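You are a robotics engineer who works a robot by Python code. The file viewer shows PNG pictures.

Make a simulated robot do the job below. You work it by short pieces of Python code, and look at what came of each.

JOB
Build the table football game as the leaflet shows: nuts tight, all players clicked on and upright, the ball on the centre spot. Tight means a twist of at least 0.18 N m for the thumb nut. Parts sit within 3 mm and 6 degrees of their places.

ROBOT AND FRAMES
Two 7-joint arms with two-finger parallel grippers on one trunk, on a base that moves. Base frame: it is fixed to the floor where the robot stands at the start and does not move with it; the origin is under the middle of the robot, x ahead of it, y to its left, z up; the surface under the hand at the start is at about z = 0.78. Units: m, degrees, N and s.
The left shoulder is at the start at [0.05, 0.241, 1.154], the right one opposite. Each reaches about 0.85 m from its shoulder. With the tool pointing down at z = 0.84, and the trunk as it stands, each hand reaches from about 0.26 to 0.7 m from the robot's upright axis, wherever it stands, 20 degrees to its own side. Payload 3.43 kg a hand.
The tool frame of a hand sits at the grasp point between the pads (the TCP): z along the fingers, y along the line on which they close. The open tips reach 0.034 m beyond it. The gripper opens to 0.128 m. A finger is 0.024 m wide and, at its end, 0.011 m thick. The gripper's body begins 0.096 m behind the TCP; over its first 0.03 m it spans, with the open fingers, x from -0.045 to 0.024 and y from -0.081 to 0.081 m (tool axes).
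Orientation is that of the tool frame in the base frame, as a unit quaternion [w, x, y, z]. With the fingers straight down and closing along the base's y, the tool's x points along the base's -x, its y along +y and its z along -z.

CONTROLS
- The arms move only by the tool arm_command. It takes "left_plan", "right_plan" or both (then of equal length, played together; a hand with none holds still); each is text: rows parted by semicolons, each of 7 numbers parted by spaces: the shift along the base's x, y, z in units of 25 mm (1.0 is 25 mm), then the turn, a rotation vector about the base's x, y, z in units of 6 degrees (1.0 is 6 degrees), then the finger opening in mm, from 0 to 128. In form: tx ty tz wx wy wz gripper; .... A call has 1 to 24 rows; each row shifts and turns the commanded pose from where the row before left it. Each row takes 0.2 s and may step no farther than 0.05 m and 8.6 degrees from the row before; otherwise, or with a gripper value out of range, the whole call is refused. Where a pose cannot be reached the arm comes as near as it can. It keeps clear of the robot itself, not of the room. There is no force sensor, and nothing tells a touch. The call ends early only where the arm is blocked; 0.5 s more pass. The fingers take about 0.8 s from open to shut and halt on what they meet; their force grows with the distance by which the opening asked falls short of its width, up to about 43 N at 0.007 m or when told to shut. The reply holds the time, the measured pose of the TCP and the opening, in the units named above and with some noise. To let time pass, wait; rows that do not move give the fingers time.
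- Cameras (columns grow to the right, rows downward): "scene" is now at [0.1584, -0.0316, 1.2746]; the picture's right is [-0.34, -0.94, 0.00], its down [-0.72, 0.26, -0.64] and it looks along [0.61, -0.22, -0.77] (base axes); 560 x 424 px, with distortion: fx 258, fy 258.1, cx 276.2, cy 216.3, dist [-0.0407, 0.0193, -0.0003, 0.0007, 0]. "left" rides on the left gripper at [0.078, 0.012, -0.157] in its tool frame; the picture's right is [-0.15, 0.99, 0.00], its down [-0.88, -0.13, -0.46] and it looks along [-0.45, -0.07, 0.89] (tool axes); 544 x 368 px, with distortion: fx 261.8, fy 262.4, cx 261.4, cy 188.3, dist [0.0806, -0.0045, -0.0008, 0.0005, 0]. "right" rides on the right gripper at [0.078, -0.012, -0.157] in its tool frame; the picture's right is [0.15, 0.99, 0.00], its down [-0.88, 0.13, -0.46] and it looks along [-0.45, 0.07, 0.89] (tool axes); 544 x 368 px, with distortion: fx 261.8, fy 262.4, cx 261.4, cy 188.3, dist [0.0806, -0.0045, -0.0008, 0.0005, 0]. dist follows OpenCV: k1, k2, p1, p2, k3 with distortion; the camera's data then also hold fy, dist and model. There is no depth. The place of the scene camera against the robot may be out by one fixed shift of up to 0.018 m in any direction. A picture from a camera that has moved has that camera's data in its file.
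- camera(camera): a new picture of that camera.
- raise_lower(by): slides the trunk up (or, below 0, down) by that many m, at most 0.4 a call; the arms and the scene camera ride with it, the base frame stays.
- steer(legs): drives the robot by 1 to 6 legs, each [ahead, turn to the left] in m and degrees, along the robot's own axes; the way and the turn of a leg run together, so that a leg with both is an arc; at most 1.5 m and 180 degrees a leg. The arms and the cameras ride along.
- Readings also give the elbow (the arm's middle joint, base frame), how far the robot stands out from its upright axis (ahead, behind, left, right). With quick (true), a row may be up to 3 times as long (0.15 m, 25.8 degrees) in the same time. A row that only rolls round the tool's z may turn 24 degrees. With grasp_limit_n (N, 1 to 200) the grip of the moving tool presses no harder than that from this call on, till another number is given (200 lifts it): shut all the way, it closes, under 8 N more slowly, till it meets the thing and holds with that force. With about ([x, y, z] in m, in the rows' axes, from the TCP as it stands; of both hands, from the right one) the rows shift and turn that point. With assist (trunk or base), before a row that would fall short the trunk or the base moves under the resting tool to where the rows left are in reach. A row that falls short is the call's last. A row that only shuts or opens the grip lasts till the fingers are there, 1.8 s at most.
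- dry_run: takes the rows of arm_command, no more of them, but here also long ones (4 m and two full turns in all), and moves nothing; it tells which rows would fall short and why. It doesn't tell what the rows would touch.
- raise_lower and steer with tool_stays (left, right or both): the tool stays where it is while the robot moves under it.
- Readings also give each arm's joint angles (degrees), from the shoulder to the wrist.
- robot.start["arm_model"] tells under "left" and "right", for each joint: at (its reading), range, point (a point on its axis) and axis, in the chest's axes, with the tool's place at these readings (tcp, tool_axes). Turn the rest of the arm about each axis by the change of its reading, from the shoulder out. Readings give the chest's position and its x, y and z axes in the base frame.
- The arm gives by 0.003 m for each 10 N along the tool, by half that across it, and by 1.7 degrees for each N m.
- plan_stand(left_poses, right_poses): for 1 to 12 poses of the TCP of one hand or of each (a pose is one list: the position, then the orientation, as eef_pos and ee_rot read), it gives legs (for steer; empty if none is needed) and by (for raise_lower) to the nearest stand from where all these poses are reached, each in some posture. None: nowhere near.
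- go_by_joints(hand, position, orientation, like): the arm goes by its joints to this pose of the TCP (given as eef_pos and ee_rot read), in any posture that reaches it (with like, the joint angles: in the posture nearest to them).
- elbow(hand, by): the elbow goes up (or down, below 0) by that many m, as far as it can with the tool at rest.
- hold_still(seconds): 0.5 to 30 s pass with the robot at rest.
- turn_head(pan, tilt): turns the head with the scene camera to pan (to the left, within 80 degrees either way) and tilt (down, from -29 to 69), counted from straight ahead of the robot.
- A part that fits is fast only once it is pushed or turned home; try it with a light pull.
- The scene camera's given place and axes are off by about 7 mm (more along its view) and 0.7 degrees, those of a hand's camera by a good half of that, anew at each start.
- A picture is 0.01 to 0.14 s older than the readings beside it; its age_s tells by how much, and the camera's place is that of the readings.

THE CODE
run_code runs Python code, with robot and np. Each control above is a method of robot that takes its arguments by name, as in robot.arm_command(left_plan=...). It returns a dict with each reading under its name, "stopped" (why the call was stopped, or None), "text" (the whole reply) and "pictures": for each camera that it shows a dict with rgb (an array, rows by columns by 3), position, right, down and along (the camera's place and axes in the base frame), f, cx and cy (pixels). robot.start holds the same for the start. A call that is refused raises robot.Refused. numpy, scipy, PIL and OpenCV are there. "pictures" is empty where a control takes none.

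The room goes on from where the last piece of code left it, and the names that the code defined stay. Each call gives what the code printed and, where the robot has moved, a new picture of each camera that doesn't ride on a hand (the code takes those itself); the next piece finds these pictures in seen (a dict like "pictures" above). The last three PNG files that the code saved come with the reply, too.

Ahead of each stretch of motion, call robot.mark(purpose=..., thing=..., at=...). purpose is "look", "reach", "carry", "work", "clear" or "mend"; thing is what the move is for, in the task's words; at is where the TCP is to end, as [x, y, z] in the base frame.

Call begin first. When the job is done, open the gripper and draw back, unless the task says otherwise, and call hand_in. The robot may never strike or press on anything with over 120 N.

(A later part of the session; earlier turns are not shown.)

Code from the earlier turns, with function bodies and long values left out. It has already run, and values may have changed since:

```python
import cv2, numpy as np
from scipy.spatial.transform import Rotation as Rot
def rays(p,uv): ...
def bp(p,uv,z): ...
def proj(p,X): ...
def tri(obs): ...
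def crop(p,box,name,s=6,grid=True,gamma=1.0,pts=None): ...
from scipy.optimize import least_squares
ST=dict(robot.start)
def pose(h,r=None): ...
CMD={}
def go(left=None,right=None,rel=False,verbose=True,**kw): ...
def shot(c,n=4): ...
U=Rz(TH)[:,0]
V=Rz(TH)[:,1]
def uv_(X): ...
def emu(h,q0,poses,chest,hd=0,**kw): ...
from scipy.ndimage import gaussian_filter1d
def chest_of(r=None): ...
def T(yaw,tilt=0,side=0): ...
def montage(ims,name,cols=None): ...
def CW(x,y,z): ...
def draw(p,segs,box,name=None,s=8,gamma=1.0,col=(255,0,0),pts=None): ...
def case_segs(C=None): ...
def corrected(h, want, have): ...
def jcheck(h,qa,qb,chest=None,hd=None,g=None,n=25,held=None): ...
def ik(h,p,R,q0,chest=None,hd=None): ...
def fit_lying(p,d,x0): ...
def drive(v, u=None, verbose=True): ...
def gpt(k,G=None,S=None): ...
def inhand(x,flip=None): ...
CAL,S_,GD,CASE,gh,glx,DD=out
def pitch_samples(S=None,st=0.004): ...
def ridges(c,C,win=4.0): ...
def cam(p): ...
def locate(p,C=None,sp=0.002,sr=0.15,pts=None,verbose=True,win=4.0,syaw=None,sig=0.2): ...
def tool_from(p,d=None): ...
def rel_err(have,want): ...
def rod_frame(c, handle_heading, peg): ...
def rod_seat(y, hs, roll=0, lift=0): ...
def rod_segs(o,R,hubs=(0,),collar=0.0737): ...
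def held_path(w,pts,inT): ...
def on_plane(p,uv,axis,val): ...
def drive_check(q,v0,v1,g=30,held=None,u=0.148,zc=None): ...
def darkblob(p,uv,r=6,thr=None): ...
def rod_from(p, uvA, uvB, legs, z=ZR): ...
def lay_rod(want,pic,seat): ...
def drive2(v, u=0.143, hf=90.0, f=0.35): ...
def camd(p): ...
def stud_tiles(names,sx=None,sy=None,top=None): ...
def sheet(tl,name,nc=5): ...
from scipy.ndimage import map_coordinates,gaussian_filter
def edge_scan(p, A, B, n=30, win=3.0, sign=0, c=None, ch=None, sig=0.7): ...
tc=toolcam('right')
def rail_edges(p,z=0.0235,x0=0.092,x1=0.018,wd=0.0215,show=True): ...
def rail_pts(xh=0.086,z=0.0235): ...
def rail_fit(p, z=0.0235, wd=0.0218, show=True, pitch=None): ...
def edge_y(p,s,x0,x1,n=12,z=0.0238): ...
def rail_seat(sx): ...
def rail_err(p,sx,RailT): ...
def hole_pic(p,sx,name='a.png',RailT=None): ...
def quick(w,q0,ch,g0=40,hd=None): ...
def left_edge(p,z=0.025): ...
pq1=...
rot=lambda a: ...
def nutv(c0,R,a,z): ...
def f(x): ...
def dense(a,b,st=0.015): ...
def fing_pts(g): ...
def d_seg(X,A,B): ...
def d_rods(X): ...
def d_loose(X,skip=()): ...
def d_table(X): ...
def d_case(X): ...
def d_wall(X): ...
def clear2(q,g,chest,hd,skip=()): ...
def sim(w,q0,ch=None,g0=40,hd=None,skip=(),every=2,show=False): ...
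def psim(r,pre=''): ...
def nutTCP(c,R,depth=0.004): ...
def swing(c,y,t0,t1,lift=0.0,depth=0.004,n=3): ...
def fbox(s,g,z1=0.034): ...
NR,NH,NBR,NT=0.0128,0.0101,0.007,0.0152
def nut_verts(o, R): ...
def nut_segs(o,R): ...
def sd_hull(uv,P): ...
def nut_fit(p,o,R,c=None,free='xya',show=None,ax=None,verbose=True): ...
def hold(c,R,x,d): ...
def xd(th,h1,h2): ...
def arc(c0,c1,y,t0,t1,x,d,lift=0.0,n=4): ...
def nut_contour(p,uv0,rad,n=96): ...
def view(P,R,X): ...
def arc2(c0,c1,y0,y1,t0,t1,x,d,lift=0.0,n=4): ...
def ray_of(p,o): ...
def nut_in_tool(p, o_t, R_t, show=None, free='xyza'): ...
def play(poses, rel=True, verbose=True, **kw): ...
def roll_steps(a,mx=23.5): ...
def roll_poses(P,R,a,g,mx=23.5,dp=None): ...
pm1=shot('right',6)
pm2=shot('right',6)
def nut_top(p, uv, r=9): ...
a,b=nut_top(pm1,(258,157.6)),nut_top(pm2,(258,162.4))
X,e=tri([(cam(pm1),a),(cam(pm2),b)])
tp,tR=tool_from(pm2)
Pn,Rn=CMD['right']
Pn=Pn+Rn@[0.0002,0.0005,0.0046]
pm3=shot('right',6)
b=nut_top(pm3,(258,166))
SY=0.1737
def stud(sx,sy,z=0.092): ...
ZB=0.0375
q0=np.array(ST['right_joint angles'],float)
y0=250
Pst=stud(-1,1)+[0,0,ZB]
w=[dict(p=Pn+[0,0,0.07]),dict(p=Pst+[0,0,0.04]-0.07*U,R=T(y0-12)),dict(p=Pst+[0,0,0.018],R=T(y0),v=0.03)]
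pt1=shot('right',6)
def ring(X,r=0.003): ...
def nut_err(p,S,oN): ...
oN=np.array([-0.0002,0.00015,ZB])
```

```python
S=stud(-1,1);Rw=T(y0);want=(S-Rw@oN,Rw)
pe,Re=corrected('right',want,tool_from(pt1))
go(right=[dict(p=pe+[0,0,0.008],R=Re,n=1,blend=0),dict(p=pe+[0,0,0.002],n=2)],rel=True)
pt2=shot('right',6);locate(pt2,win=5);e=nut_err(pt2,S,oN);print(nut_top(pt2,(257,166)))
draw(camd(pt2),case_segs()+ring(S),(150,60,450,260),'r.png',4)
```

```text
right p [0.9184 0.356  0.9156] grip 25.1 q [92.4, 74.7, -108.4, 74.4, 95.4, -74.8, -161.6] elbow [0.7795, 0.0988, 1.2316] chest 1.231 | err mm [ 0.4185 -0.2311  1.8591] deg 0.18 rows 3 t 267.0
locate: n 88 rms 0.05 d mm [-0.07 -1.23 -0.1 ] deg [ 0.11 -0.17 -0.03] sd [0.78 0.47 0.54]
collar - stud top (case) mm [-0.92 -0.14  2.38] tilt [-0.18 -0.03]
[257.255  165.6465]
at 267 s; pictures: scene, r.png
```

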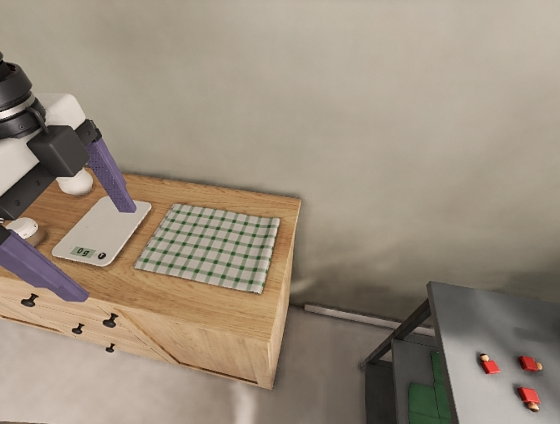

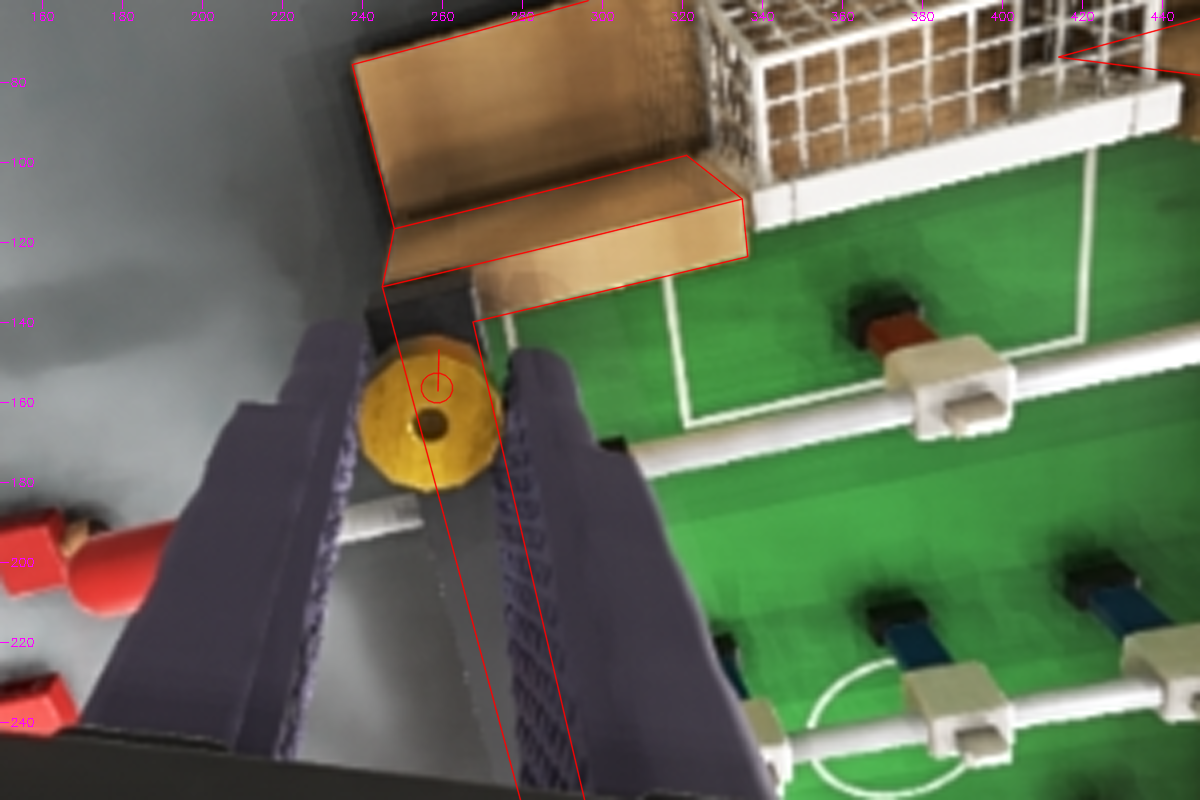

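```python
Pn,Rn=CMD['right'];Pn=Pn+CASE['R']@[0.0006,0.0001,0]
go(right=[dict(p=Pn+[0,0,-0.001],n=1,blend=0),dict(p=Pn+[0,0,-0.0055],n=2)],rel=True)
pt3=shot('right',6);locate(pt3,win=5);e=nut_err(pt3,S,oN);print(nut_top(pt3,(257,166)))
montage([crop(P_,(225,125,295,195),None,8,gamma=0.7) for P_ in(pt2,pt3)],'a.png')
```

```text
right p [0.9185 0.3563 0.9099] grip 25.1 q [91.7, 74.5, -108.5, 73.9, 95.6, -74.1, -161.8] elbow [0.7794, 0.1012, 1.2276] chest 1.231 | err mm [-0.0771  0.1923  1.6591] deg 0.27 rows 3 t 267.9
locate: n 100 rms 0.06 d mm [ 0.96 -1.41 -0.1 ] deg [-0.01  0.01 -0.17] sd [0.34 0.26 0.38]
collar - stud top (case) mm [-0.03  0.46 -2.45] tilt [-0.33 -0.13]
[257.2239 165.6147]
at 268 s; pictures: scene, a.png
```

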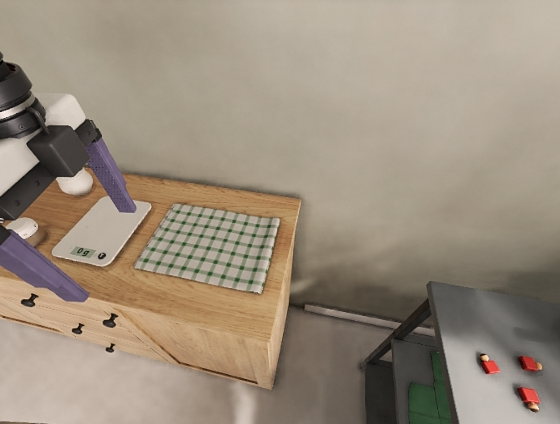

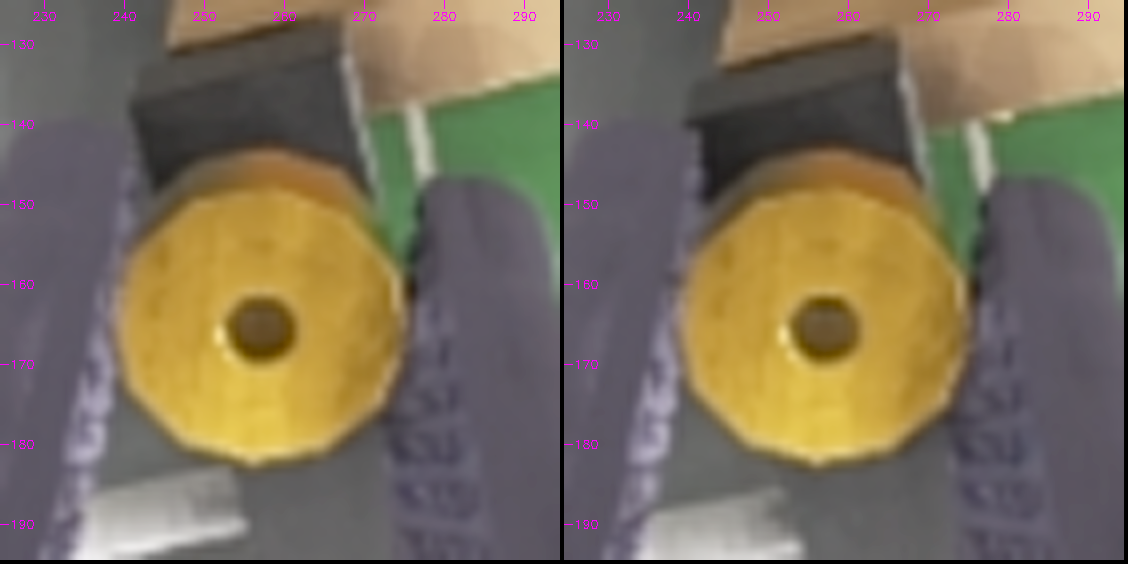

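```python
Pn,Rn=CMD['right']
go(right=[dict(p=Pn+[0,0,-0.0035],n=2,blend=0)],rel=True)
pt4=shot('right',6);locate(pt4,win=5);e=nut_err(pt4,S,oN);print(nut_top(pt4,(257,166)))
montage([crop(P_,(225,125,295,195),None,8,gamma=0.7) for P_ in(pt3,pt4)],'a.png')
```

```text
right p [0.9186 0.3557 0.907 ] grip 25.1 q [91.3, 74.4, -108.5, 73.8, 95.6, -73.7, -161.8] elbow [0.7791, 0.102, 1.2249] chest 1.231 | err mm [ 0.0229 -0.4077  2.2591] deg 0.27 rows 2 t 268.4
locate: n 99 rms 0.05 d mm [ 0.96  0.03 -0.78] deg [ 0.03  0.04 -0.04] sd [0.33 0.25 0.39]
collar - stud top (case) mm [ 0.31  0.08 -5.5 ] tilt [-0.27 -0.16]
[257.2543 165.5802]
at 268 s; pictures: scene, a.png
```

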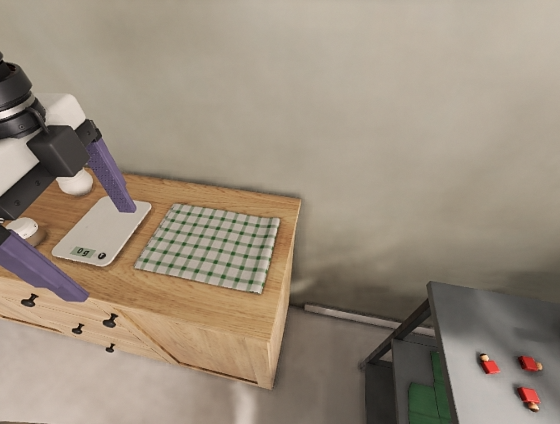

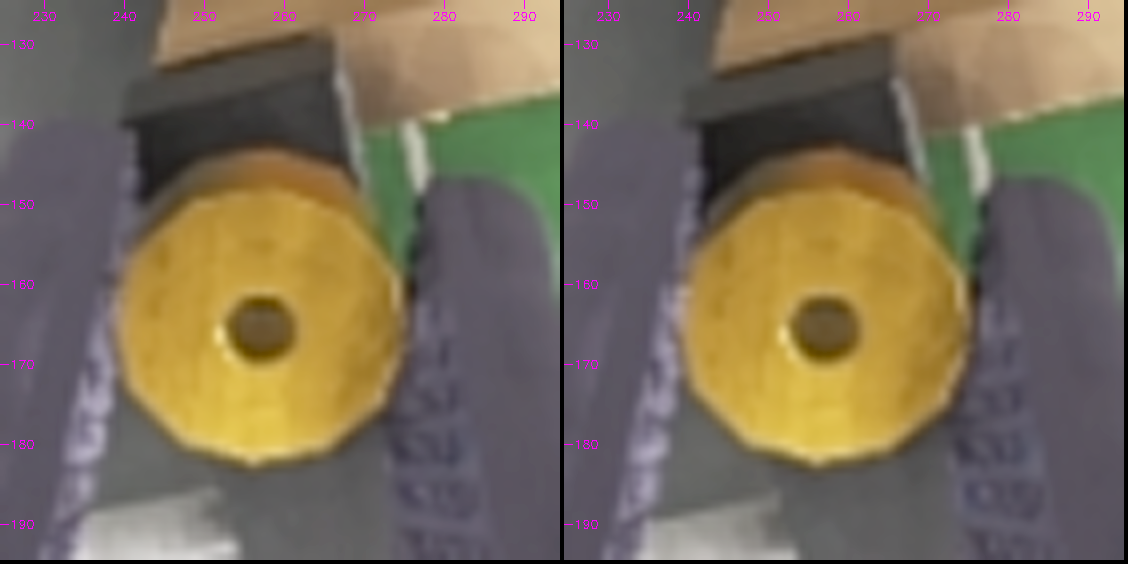

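```python
Pn,Rn=CMD['right']
go(right=[dict(p=Pn+[0,0,-0.003],n=2,blend=0)],rel=True)
pt5=shot('right',6);locate(pt5,win=5);e=nut_err(pt5,S,oN);print(nut_top(pt5,(257,166)))
```

```text
right p [0.9185 0.3558 0.907 ] grip 25.1 q [91.1, 74.2, -108.5, 73.5, 95.7, -73.6, -161.9] elbow [0.7791, 0.1022, 1.2247] chest 1.231 | err mm [-0.0771 -0.3077  5.2591] deg 0.27 rows 2 t 269.0
locate: n 100 rms 0.06 d mm [ 0.95 -0.02 -0.82] deg [ 0.03  0.02 -0.03] sd [0.33 0.25 0.38]
collar - stud top (case) mm [ 0.32  0.07 -5.59] tilt [-0.24 -0.2 ]
[257.2611 165.5944]
at 269 s; pictures: scene
```

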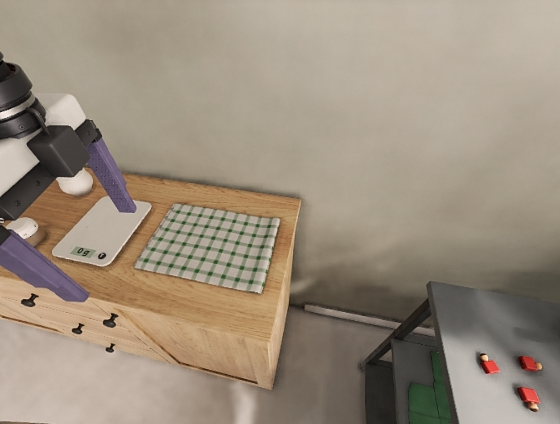

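```python
robot.mark(purpose='work',thing='thumb nut',at=[float(v) for v in CMD['right'][0]])
Pn,Rn=CMD['right']
play(roll_poses(Pn,Rn,320,0,mx=22))
pt6=shot('right',6);locate(pt6,win=6);e=nut_err(pt6,S,oN);print(nut_top(pt6,(257,166)))
montage([crop(P_,(225,125,295,195),None,8,gamma=0.7) for P_ in(pt5,pt6)],'a.png');draw(camd(pt6),case_segs(),(0,0,544,368),'r.png',2.4)
```

```text
right p [0.9181 0.3556 0.9062] grip 25.0 q [97.6, 73.3, -118.0, 73.4, 98.8, -71.1, 157.6] elbow [0.7793, 0.1073, 1.2331] chest 1.232 | err mm [-0.5 -0.5  4.5] deg 0.23 rows 16 t 272.6
locate: n 25 rms 0.03 d mm [ 1.27  0.06 -0.75] deg [-0.07 -0.02  0.11] sd [0.92 1.97 0.92]
collar - stud top (case) mm [ 0.03 -0.29 -6.95] tilt [-0.33 -0.28]
[257.2405 165.5745]
at 273 s; pictures: scene, a.png, r.png
```

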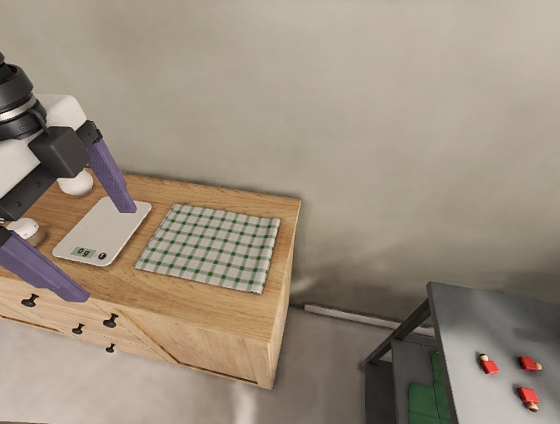

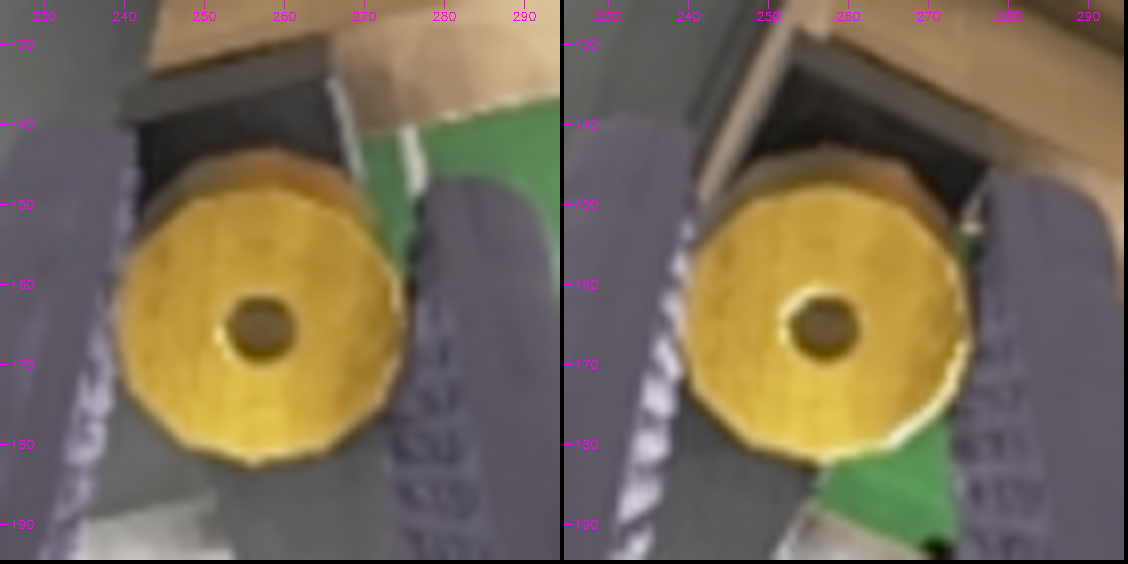

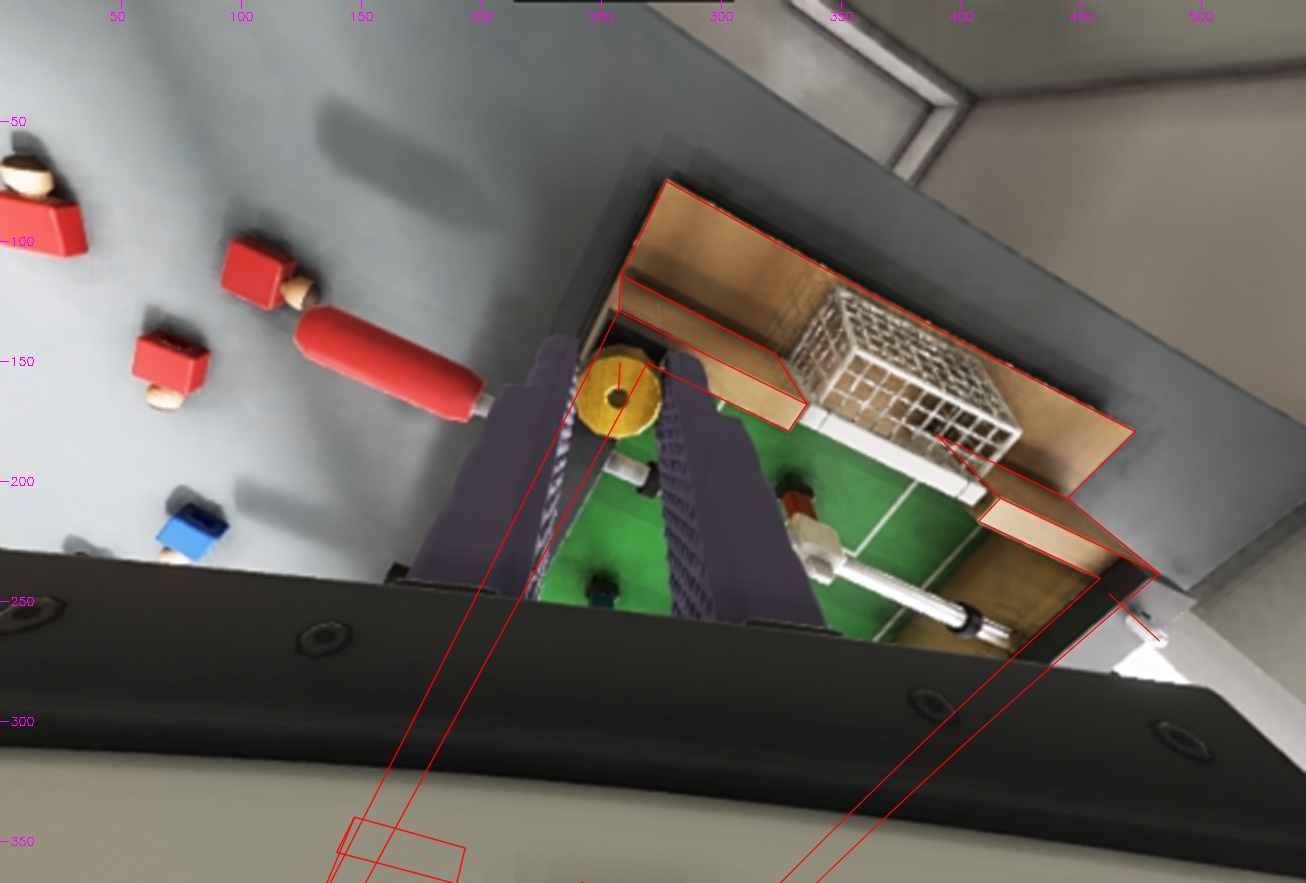

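```python
def nut_face(p,uv=None):
    # unrolled texture of the flat face, for telling whether the nut turned with the fingers
    uv=nut_top(p,(257,166) if uv is None else uv);o=bp(tc,uv,0.022);a=np.radians(np.arange(0,360,2.));r=np.linspace(0.0048,0.0135,18)
    X=o+np.stack([np.outer(r,np.cos(a)),np.outer(r,np.sin(a)),np.zeros((len(r),len(a)))],-1).reshape(-1,3);q=proj(tc,X)
    g=np.log(p['rgb'][...,0].astype(float)+20);A=map_coordinates(g,[q[:,1],q[:,0]],order=3).reshape(len(r),-1)
    return A-gaussian_filter1d(A,9,axis=1,mode='wrap'),uv
def slip(pa,pb,uva=None):
    A,ua=nut_face(pa,uva);B,ub=nut_face(pb,ua);k=13
    cc=np.array([(np.clip(A[:k],-.04,.04)*np.roll(np.clip(B[:k],-.04,.04),s,1)).sum() for s in range(180)])/np.sqrt((np.clip(A[:k],-.04,.04)**2).sum()*(np.clip(B[:k],-.04,.04)**2).sum())
    j=int(np.argmax(cc));return (j*2+180)%360-180,round(float(cc[j]),2),round(float(cc[0]),2),(ub-ua).round(2)
def nut_height(p,S):
    c=camd(p);d=rays(c,nut_top(p,(257,166))[None])[0];t=((S-c['position'])[:2]@d[:2])/(d[:2]@d[:2]);X=c['position']+t*d
    return (X[2]-CASE['c'][2]-0.079-NT)*1e3
def cycle(back,fwd,N=8,dp=None,S=None,g=33):
    Pn,Rn=CMD['right'];P1=Pn if dp is None else Pn+dp
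    ps=[(Pn,Rn,g)]+([(P1,Rn,g)] if dp is not None else [])+roll_poses(P1,Rn,-back,g);ps.append((P1,ps[-1][1],0))
    play(ps,verbose=False,grasp_limit_n=N);pa=shot('right',4);ga=ST['right_grip_width'];qa=ST['right_joint angles'][6]
    locate(pa,win=5,verbose=False);e=(tool_from(pa)[0]-S)@CASE['R']
    Pn,Rn=CMD['right'];play(roll_poses(Pn,Rn,fwd,0),verbose=False);pb=shot('right',4)
    print('t',ST['t'],'q7 %.0f..%.0f'%(qa,ST['right_joint angles'][6]),'grip %.1f %.1f'%(ga*1e3,ST['right_grip_width']*1e3),'tool-stud',(e*1e3).round(2),'n',len(pa['ob']),'gap %.1f'%nut_height(pa,S),'slip',slip(pa,pb),'z',pa['r']['right_eef_pos'][2],pb['r']['right_eef_pos'][2])
    return pa,pb
print(slip(pt5,pt6),nut_height(pt5,S))
log=[cycle(322,326,8,np.array([0,0,-0.0025]),S)]
montage([crop(P_,(225,125,295,195),None,8,gamma=0.8) for P_ in log[-1]],'a.png')
```

```text
(0, 0.95, 0.95, array([-0.02, -0.02])) 6.802980280783693
t 282.0 q7 -164..162 grip 24.9 25.0 tool-stud [ 0.76  1.52 26.45] n 86 gap 5.8 slip (0, 0.9, 0.9, array([ 0.13, -0.52])) z 0.9015 0.9013
at 282 s; pictures: scene, a.png
```

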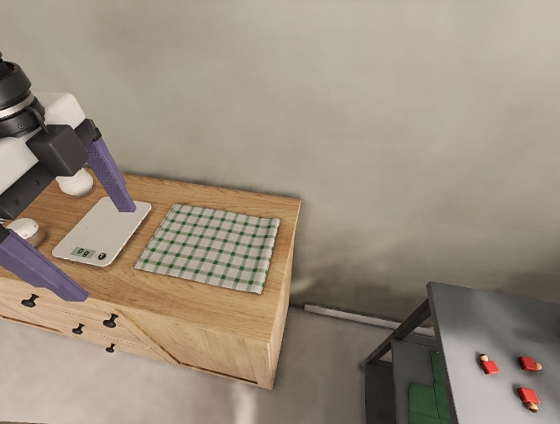

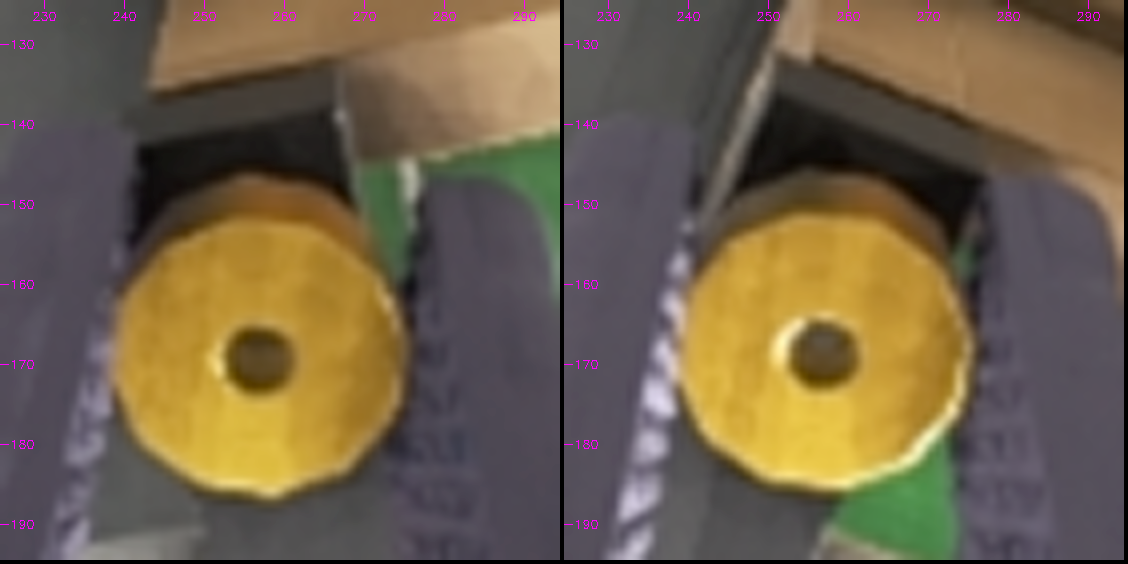

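```python
def nut_phase(p,uv=None,z=0.02):
    uv=nut_top(p,(257,167) if uv is None else uv);o=bp(tc,uv,z);a=np.radians(np.arange(0,360,3.));r=np.arange(0.0108,0.0148,0.00005)
    X=o+np.stack([np.outer(r,np.cos(a)),np.outer(r,np.sin(a)),np.zeros((len(r),len(a)))],-1).reshape(-1,3);q=proj(tc,X)
    g=gaussian_filter(p['rgb'][...,:2].astype(float).mean(2),0.4);A=map_coordinates(g,[q[:,1],q[:,0]],order=3).reshape(len(r),-1)
    G=np.clip(-np.gradient(A,axis=0),0,None)**3;rr=(G*r[:,None]).sum(0)/G.sum(0);res=rr-gaussian_filter1d(rr,4,mode='wrap');res=np.clip(res,-4e-4,4e-4)
    c=(res*np.exp(12j*a)).mean();return round(float(np.degrees(np.angle(c))/12%30),1),round(abs(c)*2e3,3),round(float(np.median(rr))*1e3,2)
for P_ in(pm3,pt1,pt5,pt6,*log[0]): print(nut_phase(P_),nut_top(P_,(257,167)).round(2),None if 'd' not in P_ else (CASE['R'].T@P_['d'][:3]*1e3).round(2),P_['r']['right_eef_pos'])
pa,pb=log[0];locate(pa,win=5);locate(pb,win=5)
montage([draw(camd(pa),case_segs(),(150,30,520,260),None,2.6),draw(camd(pb),case_segs(),(150,30,520,260),None,2.6)],'a.png',1)
```

```text
(1.4, np.float64(0.079), 12.58) [257.23 165.66] None [0.7172, 0.4515, 0.8174]
(24.5, np.float64(0.099), 12.54) [257.27 165.62] [ 0.43 -1.32  0.08] [0.9197, 0.3549, 0.9315]
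(25.6, np.float64(0.133), 12.56) [257.26 165.6 ] [ 0.95 -0.02 -0.82] [0.9185, 0.3558, 0.907]
(23.0, np.float64(0.094), 12.63) [257.24 165.57] [ 1.27  0.06 -0.75] [0.9181, 0.3556, 0.9062]
(16.2, np.float64(0.151), 12.87) [256.95 169.5 ] [ 0.88 -0.83  0.64] [0.9198, 0.3571, 0.9015]
(15.5, np.float64(0.156), 12.86) [257.08 168.97] None [0.9183, 0.3553, 0.9013]
locate: n 86 rms 0.06 d mm [ 0.88 -0.83  0.64] deg [0.   0.02 0.1 ] sd [0.37 0.33 0.41]
locate: n 27 rms 0.04 d mm [ 0.39  0.33 -0.09] deg [-0.09 -0.05  0.12] sd [0.66 0.85 0.92]
at 282 s; pictures: a.png
```

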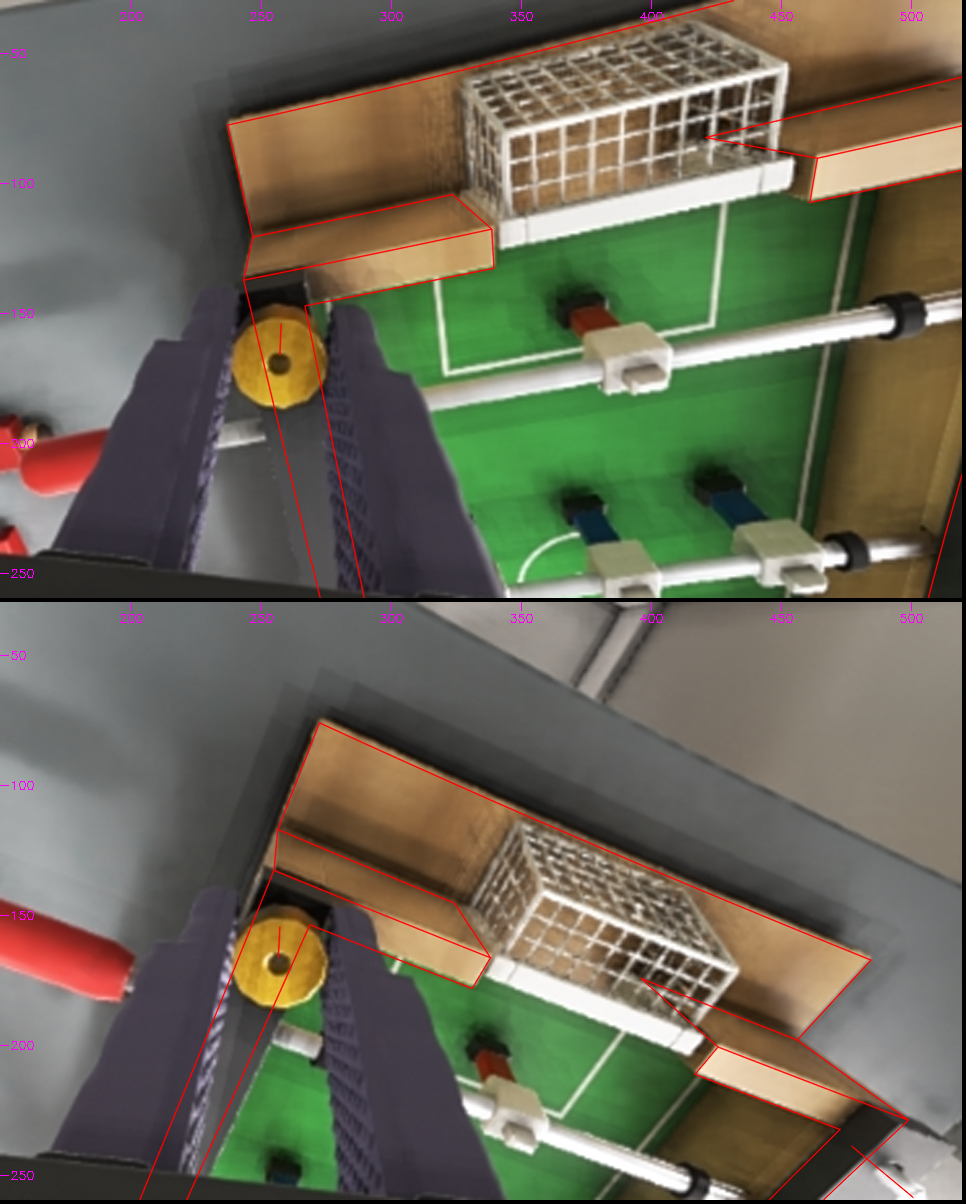

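```python
def dphase(pa,pb): return (nut_phase(pb)[0]-nut_phase(pa)[0]+15)%30-15
def cycle(back,fwd,N=8,dp=None,S=None,g=33):
    Pn,Rn=CMD['right'];P1=Pn if dp is None else Pn+dp
    ps=[(Pn,Rn,g)]+([(P1,Rn,g)] if dp is not None else [])+roll_poses(P1,Rn,-back,g);ps.append((P1,ps[-1][1],0))
    r=play(ps,verbose=False,grasp_limit_n=N);pa=shot('right',4);ga=ST['right_grip_width'];qa=ST['right_joint angles'][6]
    locate(pa,win=5,verbose=False);e=(tool_from(pa)[0]-S)@CASE['R']
    if r['stopped'] or not 0.0235<ga<0.0262: print('grip?',ga,r['stopped']);return pa,pa,99,e
    Pn,Rn=CMD['right'];r=play(roll_poses(Pn,Rn,fwd,0),verbose=False);pb=shot('right',4);dph=dphase(pa,pb)
    print('t',ST['t'],'q7 %.0f..%.0f'%(qa,ST['right_joint angles'][6]),'grip %.1f %.1f'%(ga*1e3,ST['right_grip_width']*1e3),'tool-stud',(e*1e3).round(2),'n',len(pa['ob']),'d',(CASE['R'].T@pa['d'][:3]*1e3).round(1),'yaw %.2f'%np.degrees(pa['d'][5]),
          'gap %.1f'%nut_height(pa,S),'phase',nut_phase(pa)[:2],'slip %.1f'%dph,'hole',nut_top(pa,(257,167)).round(1),(nut_top(pb,(257,167))-nut_top(pa,(257,167))).round(2))
    return pa,pb,(99 if r['stopped'] else dph),e
dp=CASE['R']@[-0.0005,-0.0011,0]
for i in range(4):
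    log.append(cycle(326,326,8,dp,S));dp=None
    if abs(log[-1][2])>4: break
montage([crop(P_,(225,130,295,200),None,5,gamma=0.8) for l in log[1:] for P_ in l[:2]],'a.png',4)
```

```text
t 291.9 q7 -163..162 grip 25.2 25.2 tool-stud [ 0.03 -0.13 28.25] n 94 d [ 0.2 -0.5 -0.3] yaw -0.02 gap 5.0 phase (9.4, np.float64(0.133)) slip 2.2 hole [257.4 165.7] [-0.05  0.03]
t 300.2 q7 -164..163 grip 25.3 25.6 tool-stud [ 0.18 -0.18 27.88] n 90 d [ 0.5 -0.3  0.1] yaw -0.01 gap 4.3 phase (6.3, np.float64(0.177)) slip -0.4 hole [257.3 165.5] [0.06 0.01]
t 309.8 q7 -164..162 grip 25.3 25.0 tool-stud [ 0.25  0.03 28.08] n 89 d [ 1.2 -0.7  1. ] yaw -0.03 gap 3.7 phase (2.4, np.float64(0.175)) slip -13.1 hole [257.3 165.4] [-0.29  1.75]
at 310 s; pictures: scene, a.png
```

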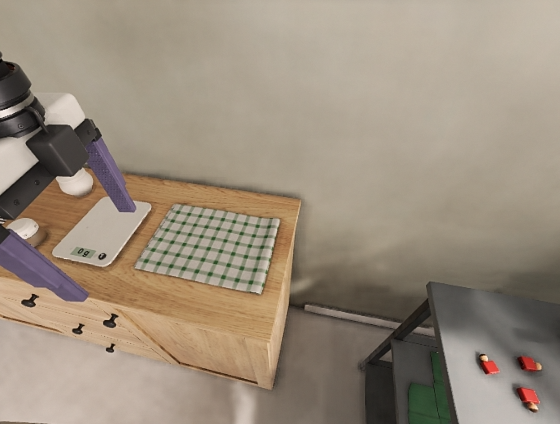

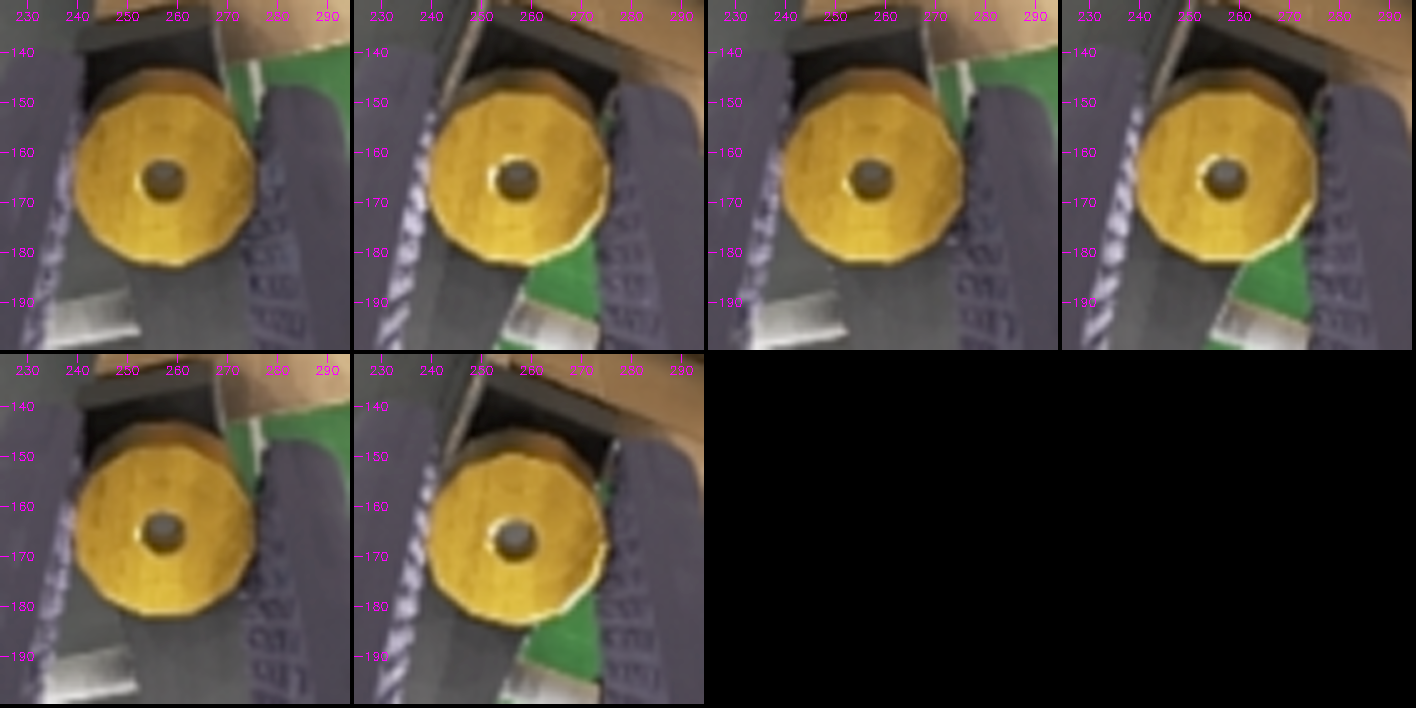

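```python
pa,pb=log[-1][:2];locate(pb,win=5)
def rail_segs(sx,z0=0.067,h=0.012,L=0.1886,w=0.0109):
    s=[]
    for z in(z0,z0+h):
        c=[CW(sx*.1068+a,b,z) for a,b in((-w,-L),(w,-L),(w,L),(-w,L))];s+=list(zip(c,c[1:]+c[:1]))
    return s
t=[]
for P_ in(pt1,pa):
    t+=[crop(P_,(228,112,288,192),None,9,gamma=0.6),draw(camd(P_),rail_segs(-1)+ring(S,0.002),(228,112,288,192),None,9,gamma=0.6)]
montage(t,'a.png',2)
montage([crop(l[k],(249,157,266,176),None,20,gamma=0.8) for l in log for k in(0,1)],'b.png',4)
```

```text
locate: n 27 rms 0.02 d mm [ 2.35 -0.85 -0.15] deg [ 0.   -0.03 -0.02] sd [0.65 0.74 0.86]
at 310 s; pictures: a.png, b.png
```

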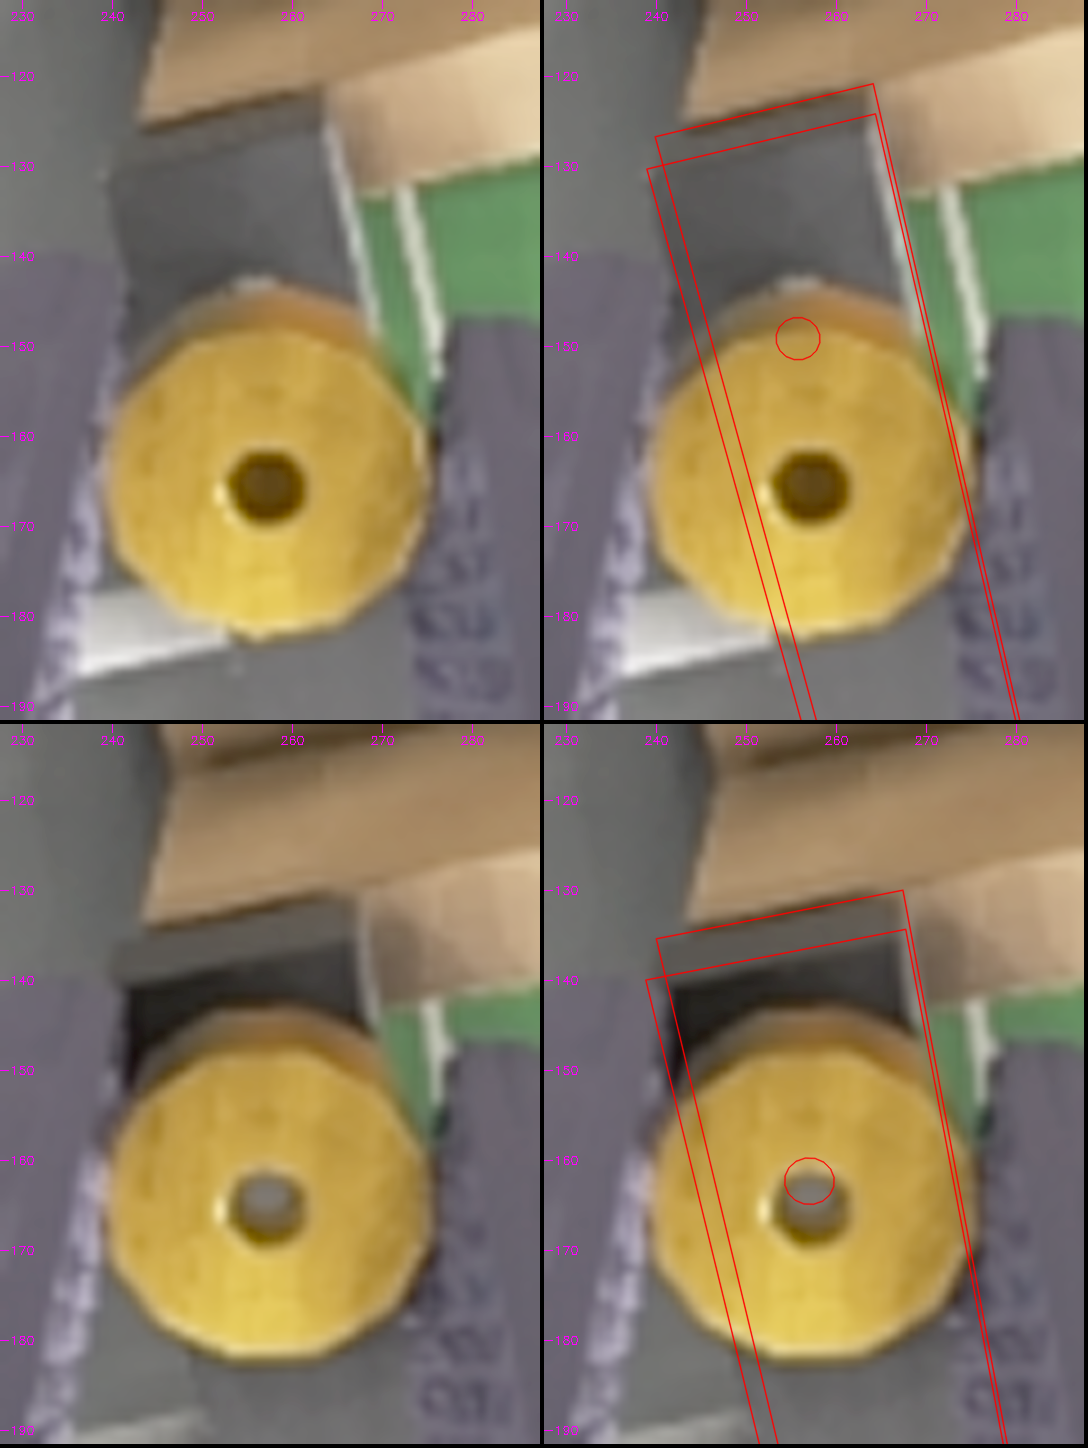

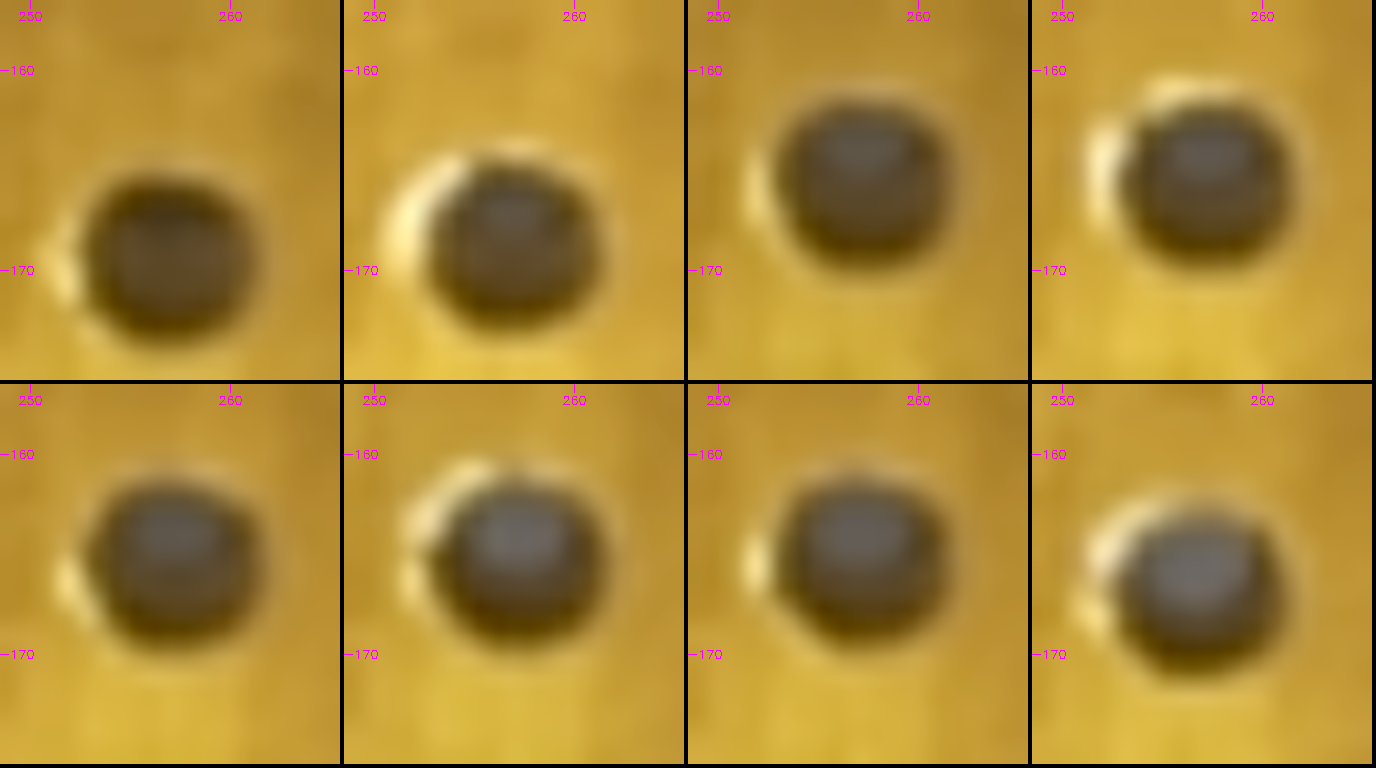

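```python
montage([draw(camd(pq1),rail_segs(1),(0,130,70,240),None,7,gamma=0.6),draw(camd(pt1),rail_segs(1)+ring(stud(1,1),0.002),(474,30,544,140),None,7,gamma=0.7),draw(camd(pb),rail_segs(1)+ring(stud(1,1),0.002),(450,190,520,300),None,7,gamma=0.7)],'a.png')
sp=shot('scene',4);print(ST['head pan, tilt'])
```

```text
[12.0, 48.0]
at 310 s; pictures: a.png
```

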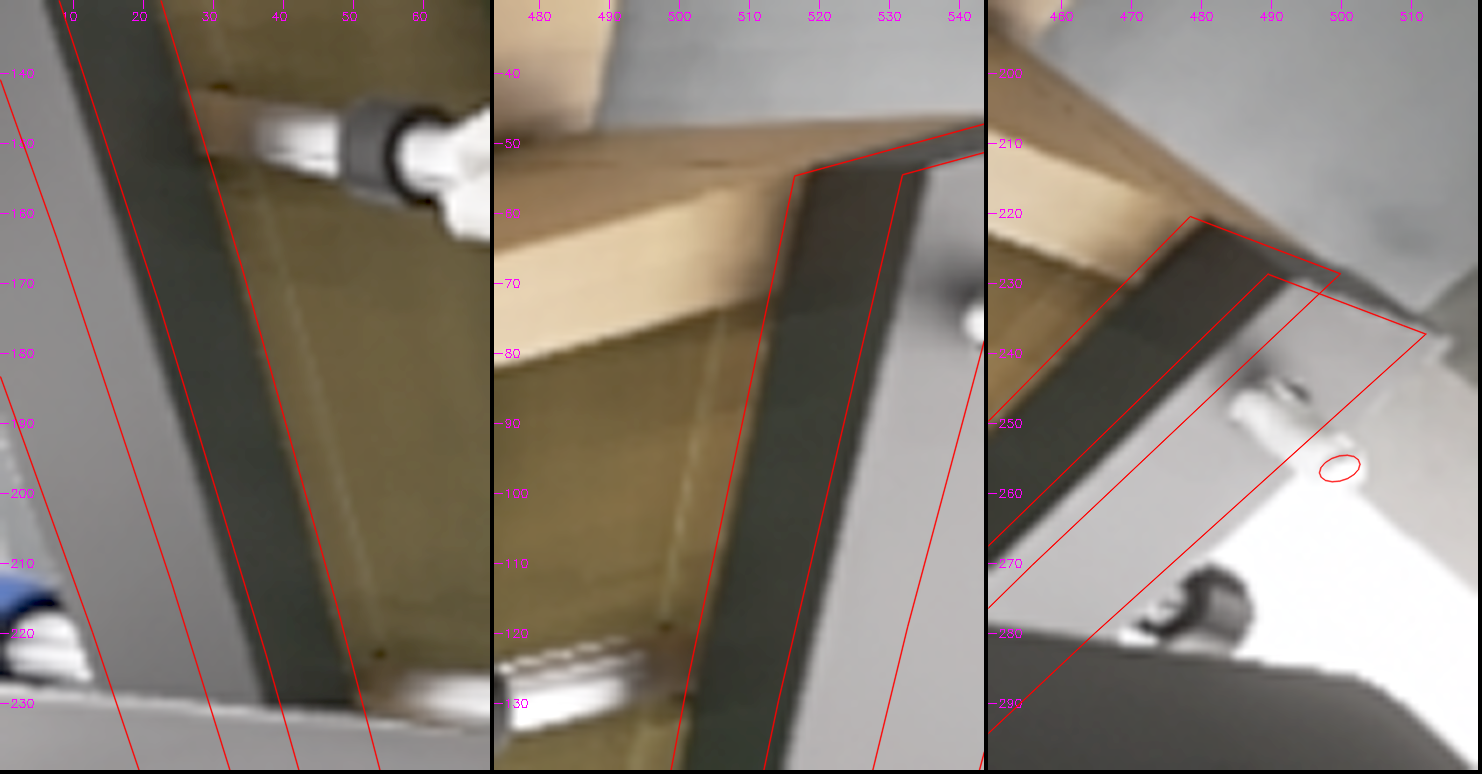

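```python
def reg_yaw(pa,pb):
    # turn of the hand between two near pictures, from the scene on the table (deg about the tool's z), and shift in mm
    ga,gb=[cv2.GaussianBlur(cv2.cvtColor(p['rgb'],cv2.COLOR_RGB2GRAY),(0,0),0.8) for p in(pa,pb)];m=np.zeros(ga.shape,np.uint8);m[8:228,8:536]=255;m[130:,150:365]=0
    a=cv2.goodFeaturesToTrack(ga,200,0.02,6,mask=m);b,st,_=cv2.calcOpticalFlowPyrLK(ga,gb,a,None,winSize=(15,15),maxLevel=2);a,b=a[st[:,0]==1,0],b[st[:,0]==1,0]
    z=0.034+0.05;A,B=np.array([bp(tc,x,z) for x in a]),np.array([bp(tc,x,z) for x in b]);k=np.linalg.norm(A[:,:2],axis=1)<0.3;A,B=A[k,:2],B[k,:2]
    f=lambda x:((B@np.array([[np.cos(x[0]),np.sin(x[0])],[-np.sin(x[0]),np.cos(x[0])]])*(1+x[3])+x[1:3])-A).ravel()/2e-4
    x=least_squares(f,np.zeros(4),loss='soft_l1',x_scale=[1e-3]*4).x;return round(float(np.degrees(x[0])),3),(x[1:3]*1e3).round(2),len(A)
def tighten(back,fwd,N,S,g=33,dp=None):
    Pn,Rn=CMD['right'];P1=Pn if dp is None else Pn+dp;ps=[(Pn,Rn,g)]+([(P1,Rn,g)] if dp is not None else [])+roll_poses(P1,Rn,-back,g);ps.append((P1,ps[-1][1],0))
    play(ps,verbose=False,grasp_limit_n=N);pa=shot('right',4);ga=ST['right_grip_width']
    Pn,Rn=CMD['right'];play(roll_poses(Pn,Rn,fwd,0,mx=12),verbose=False);pb=shot('right',4)
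    def lag(): return float(np.degrees(Rot.from_matrix(CMD['right'][1].T@pose('right')[1]).as_rotvec()[2]))
    print('t',ST['t'],'grip %.1f %.1f'%(ga*1e3,ST['right_grip_width']*1e3),'q7',pa['r']['right_joint angles'][6],pb['r']['right_joint angles'][6],'phase',nut_phase(pa),nut_phase(pb),'lag %.2f'%lag(),'hole',nut_top(pa,(257,167)).round(1),nut_top(pb,(257,167)).round(1))
    return pa,pb
ta,tb=tighten(60,45,18,S)
locate(ta,win=5);locate(tb,win=5)
montage([crop(P_,(225,130,295,200),None,8,gamma=0.8) for P_ in(ta,tb)],'a.png')
```

```text
t 314.6 grip 25.0 24.9 q7 102.4 146.9 phase (21.5, np.float64(0.157), 12.51) (12.1, np.float64(0.156), 12.61) lag -0.46 hole [257.  165.7] [257.2 165.5]
locate: n 40 rms 0.05 d mm [ 1.39 -1.3  -0.37] deg [ 0.02 -0.18 -0.06] sd [0.92 0.64 0.5 ]
locate: n 21 rms 0.03 d mm [ 1.07  0.03 -0.59] deg [-0.01 -0.01  0.03] sd [0.92 1.95 0.92]
at 315 s; pictures: scene, a.png
```

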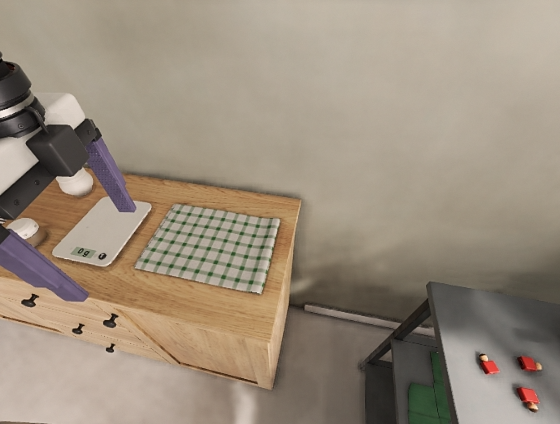

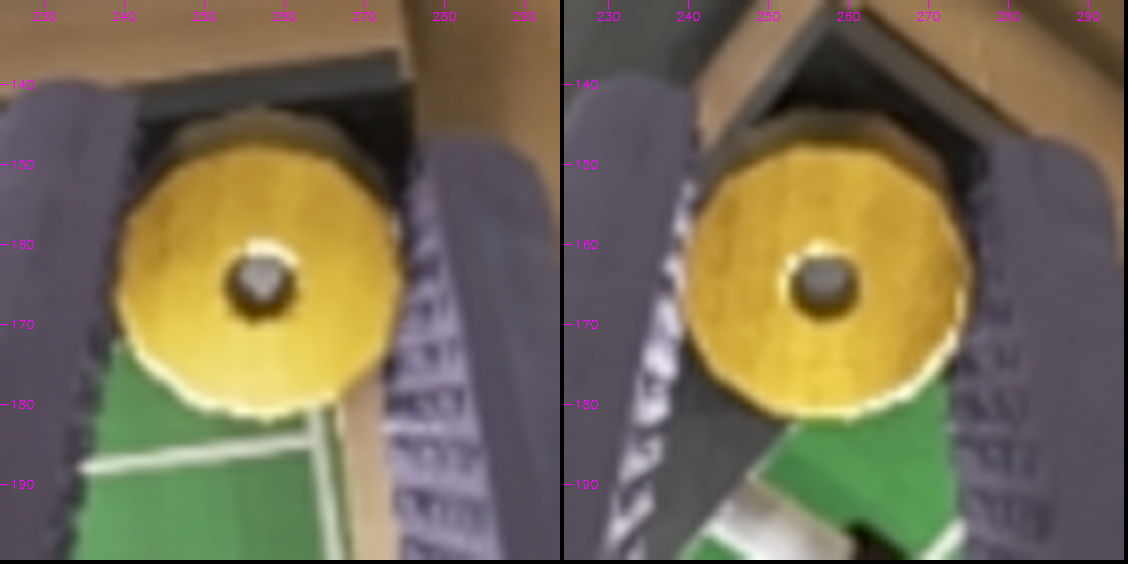

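```python
tb2=shot('right',6);qb=ST['right_joint angles']
robot.mark(purpose='clear',thing='thumb nut',at=[float(v) for v in CMD['right'][0]+[0,0,0.05]])
go(right=[dict(g=36,n=1,gnow=True)],rel=True)
tc_=shot('right',6);print(reg_yaw(tb,tb2),reg_yaw(tb2,tc_),qb,ST['right_joint angles'],nut_phase(tc_))
montage([crop(P_,(215,120,305,200),None,7,gamma=0.8) for P_ in(tb2,tc_)],'a.png')
```

```text
right p [0.9185 0.3553 0.901 ] grip 35.7 q [95.0, 73.7, -115.3, 73.9, 97.5, -70.8, 147.0] elbow [0.7797, 0.1041, 1.2299] chest 1.234 | err mm [0.7864 0.0375 1.7591] deg 0.43 rows 1 t 315.3
(0.003, array([0.03, 0.03]), 94) (0.098, array([ 0.41, -0.22]), 96) [95.2, 73.8, -115.2, 73.9, 97.5, -71.1, 146.9] [95.0, 73.7, -115.3, 73.9, 97.5, -70.8, 147.0] (12.7, np.float64(0.19), 12.76)
at 315 s; pictures: scene, a.png
```

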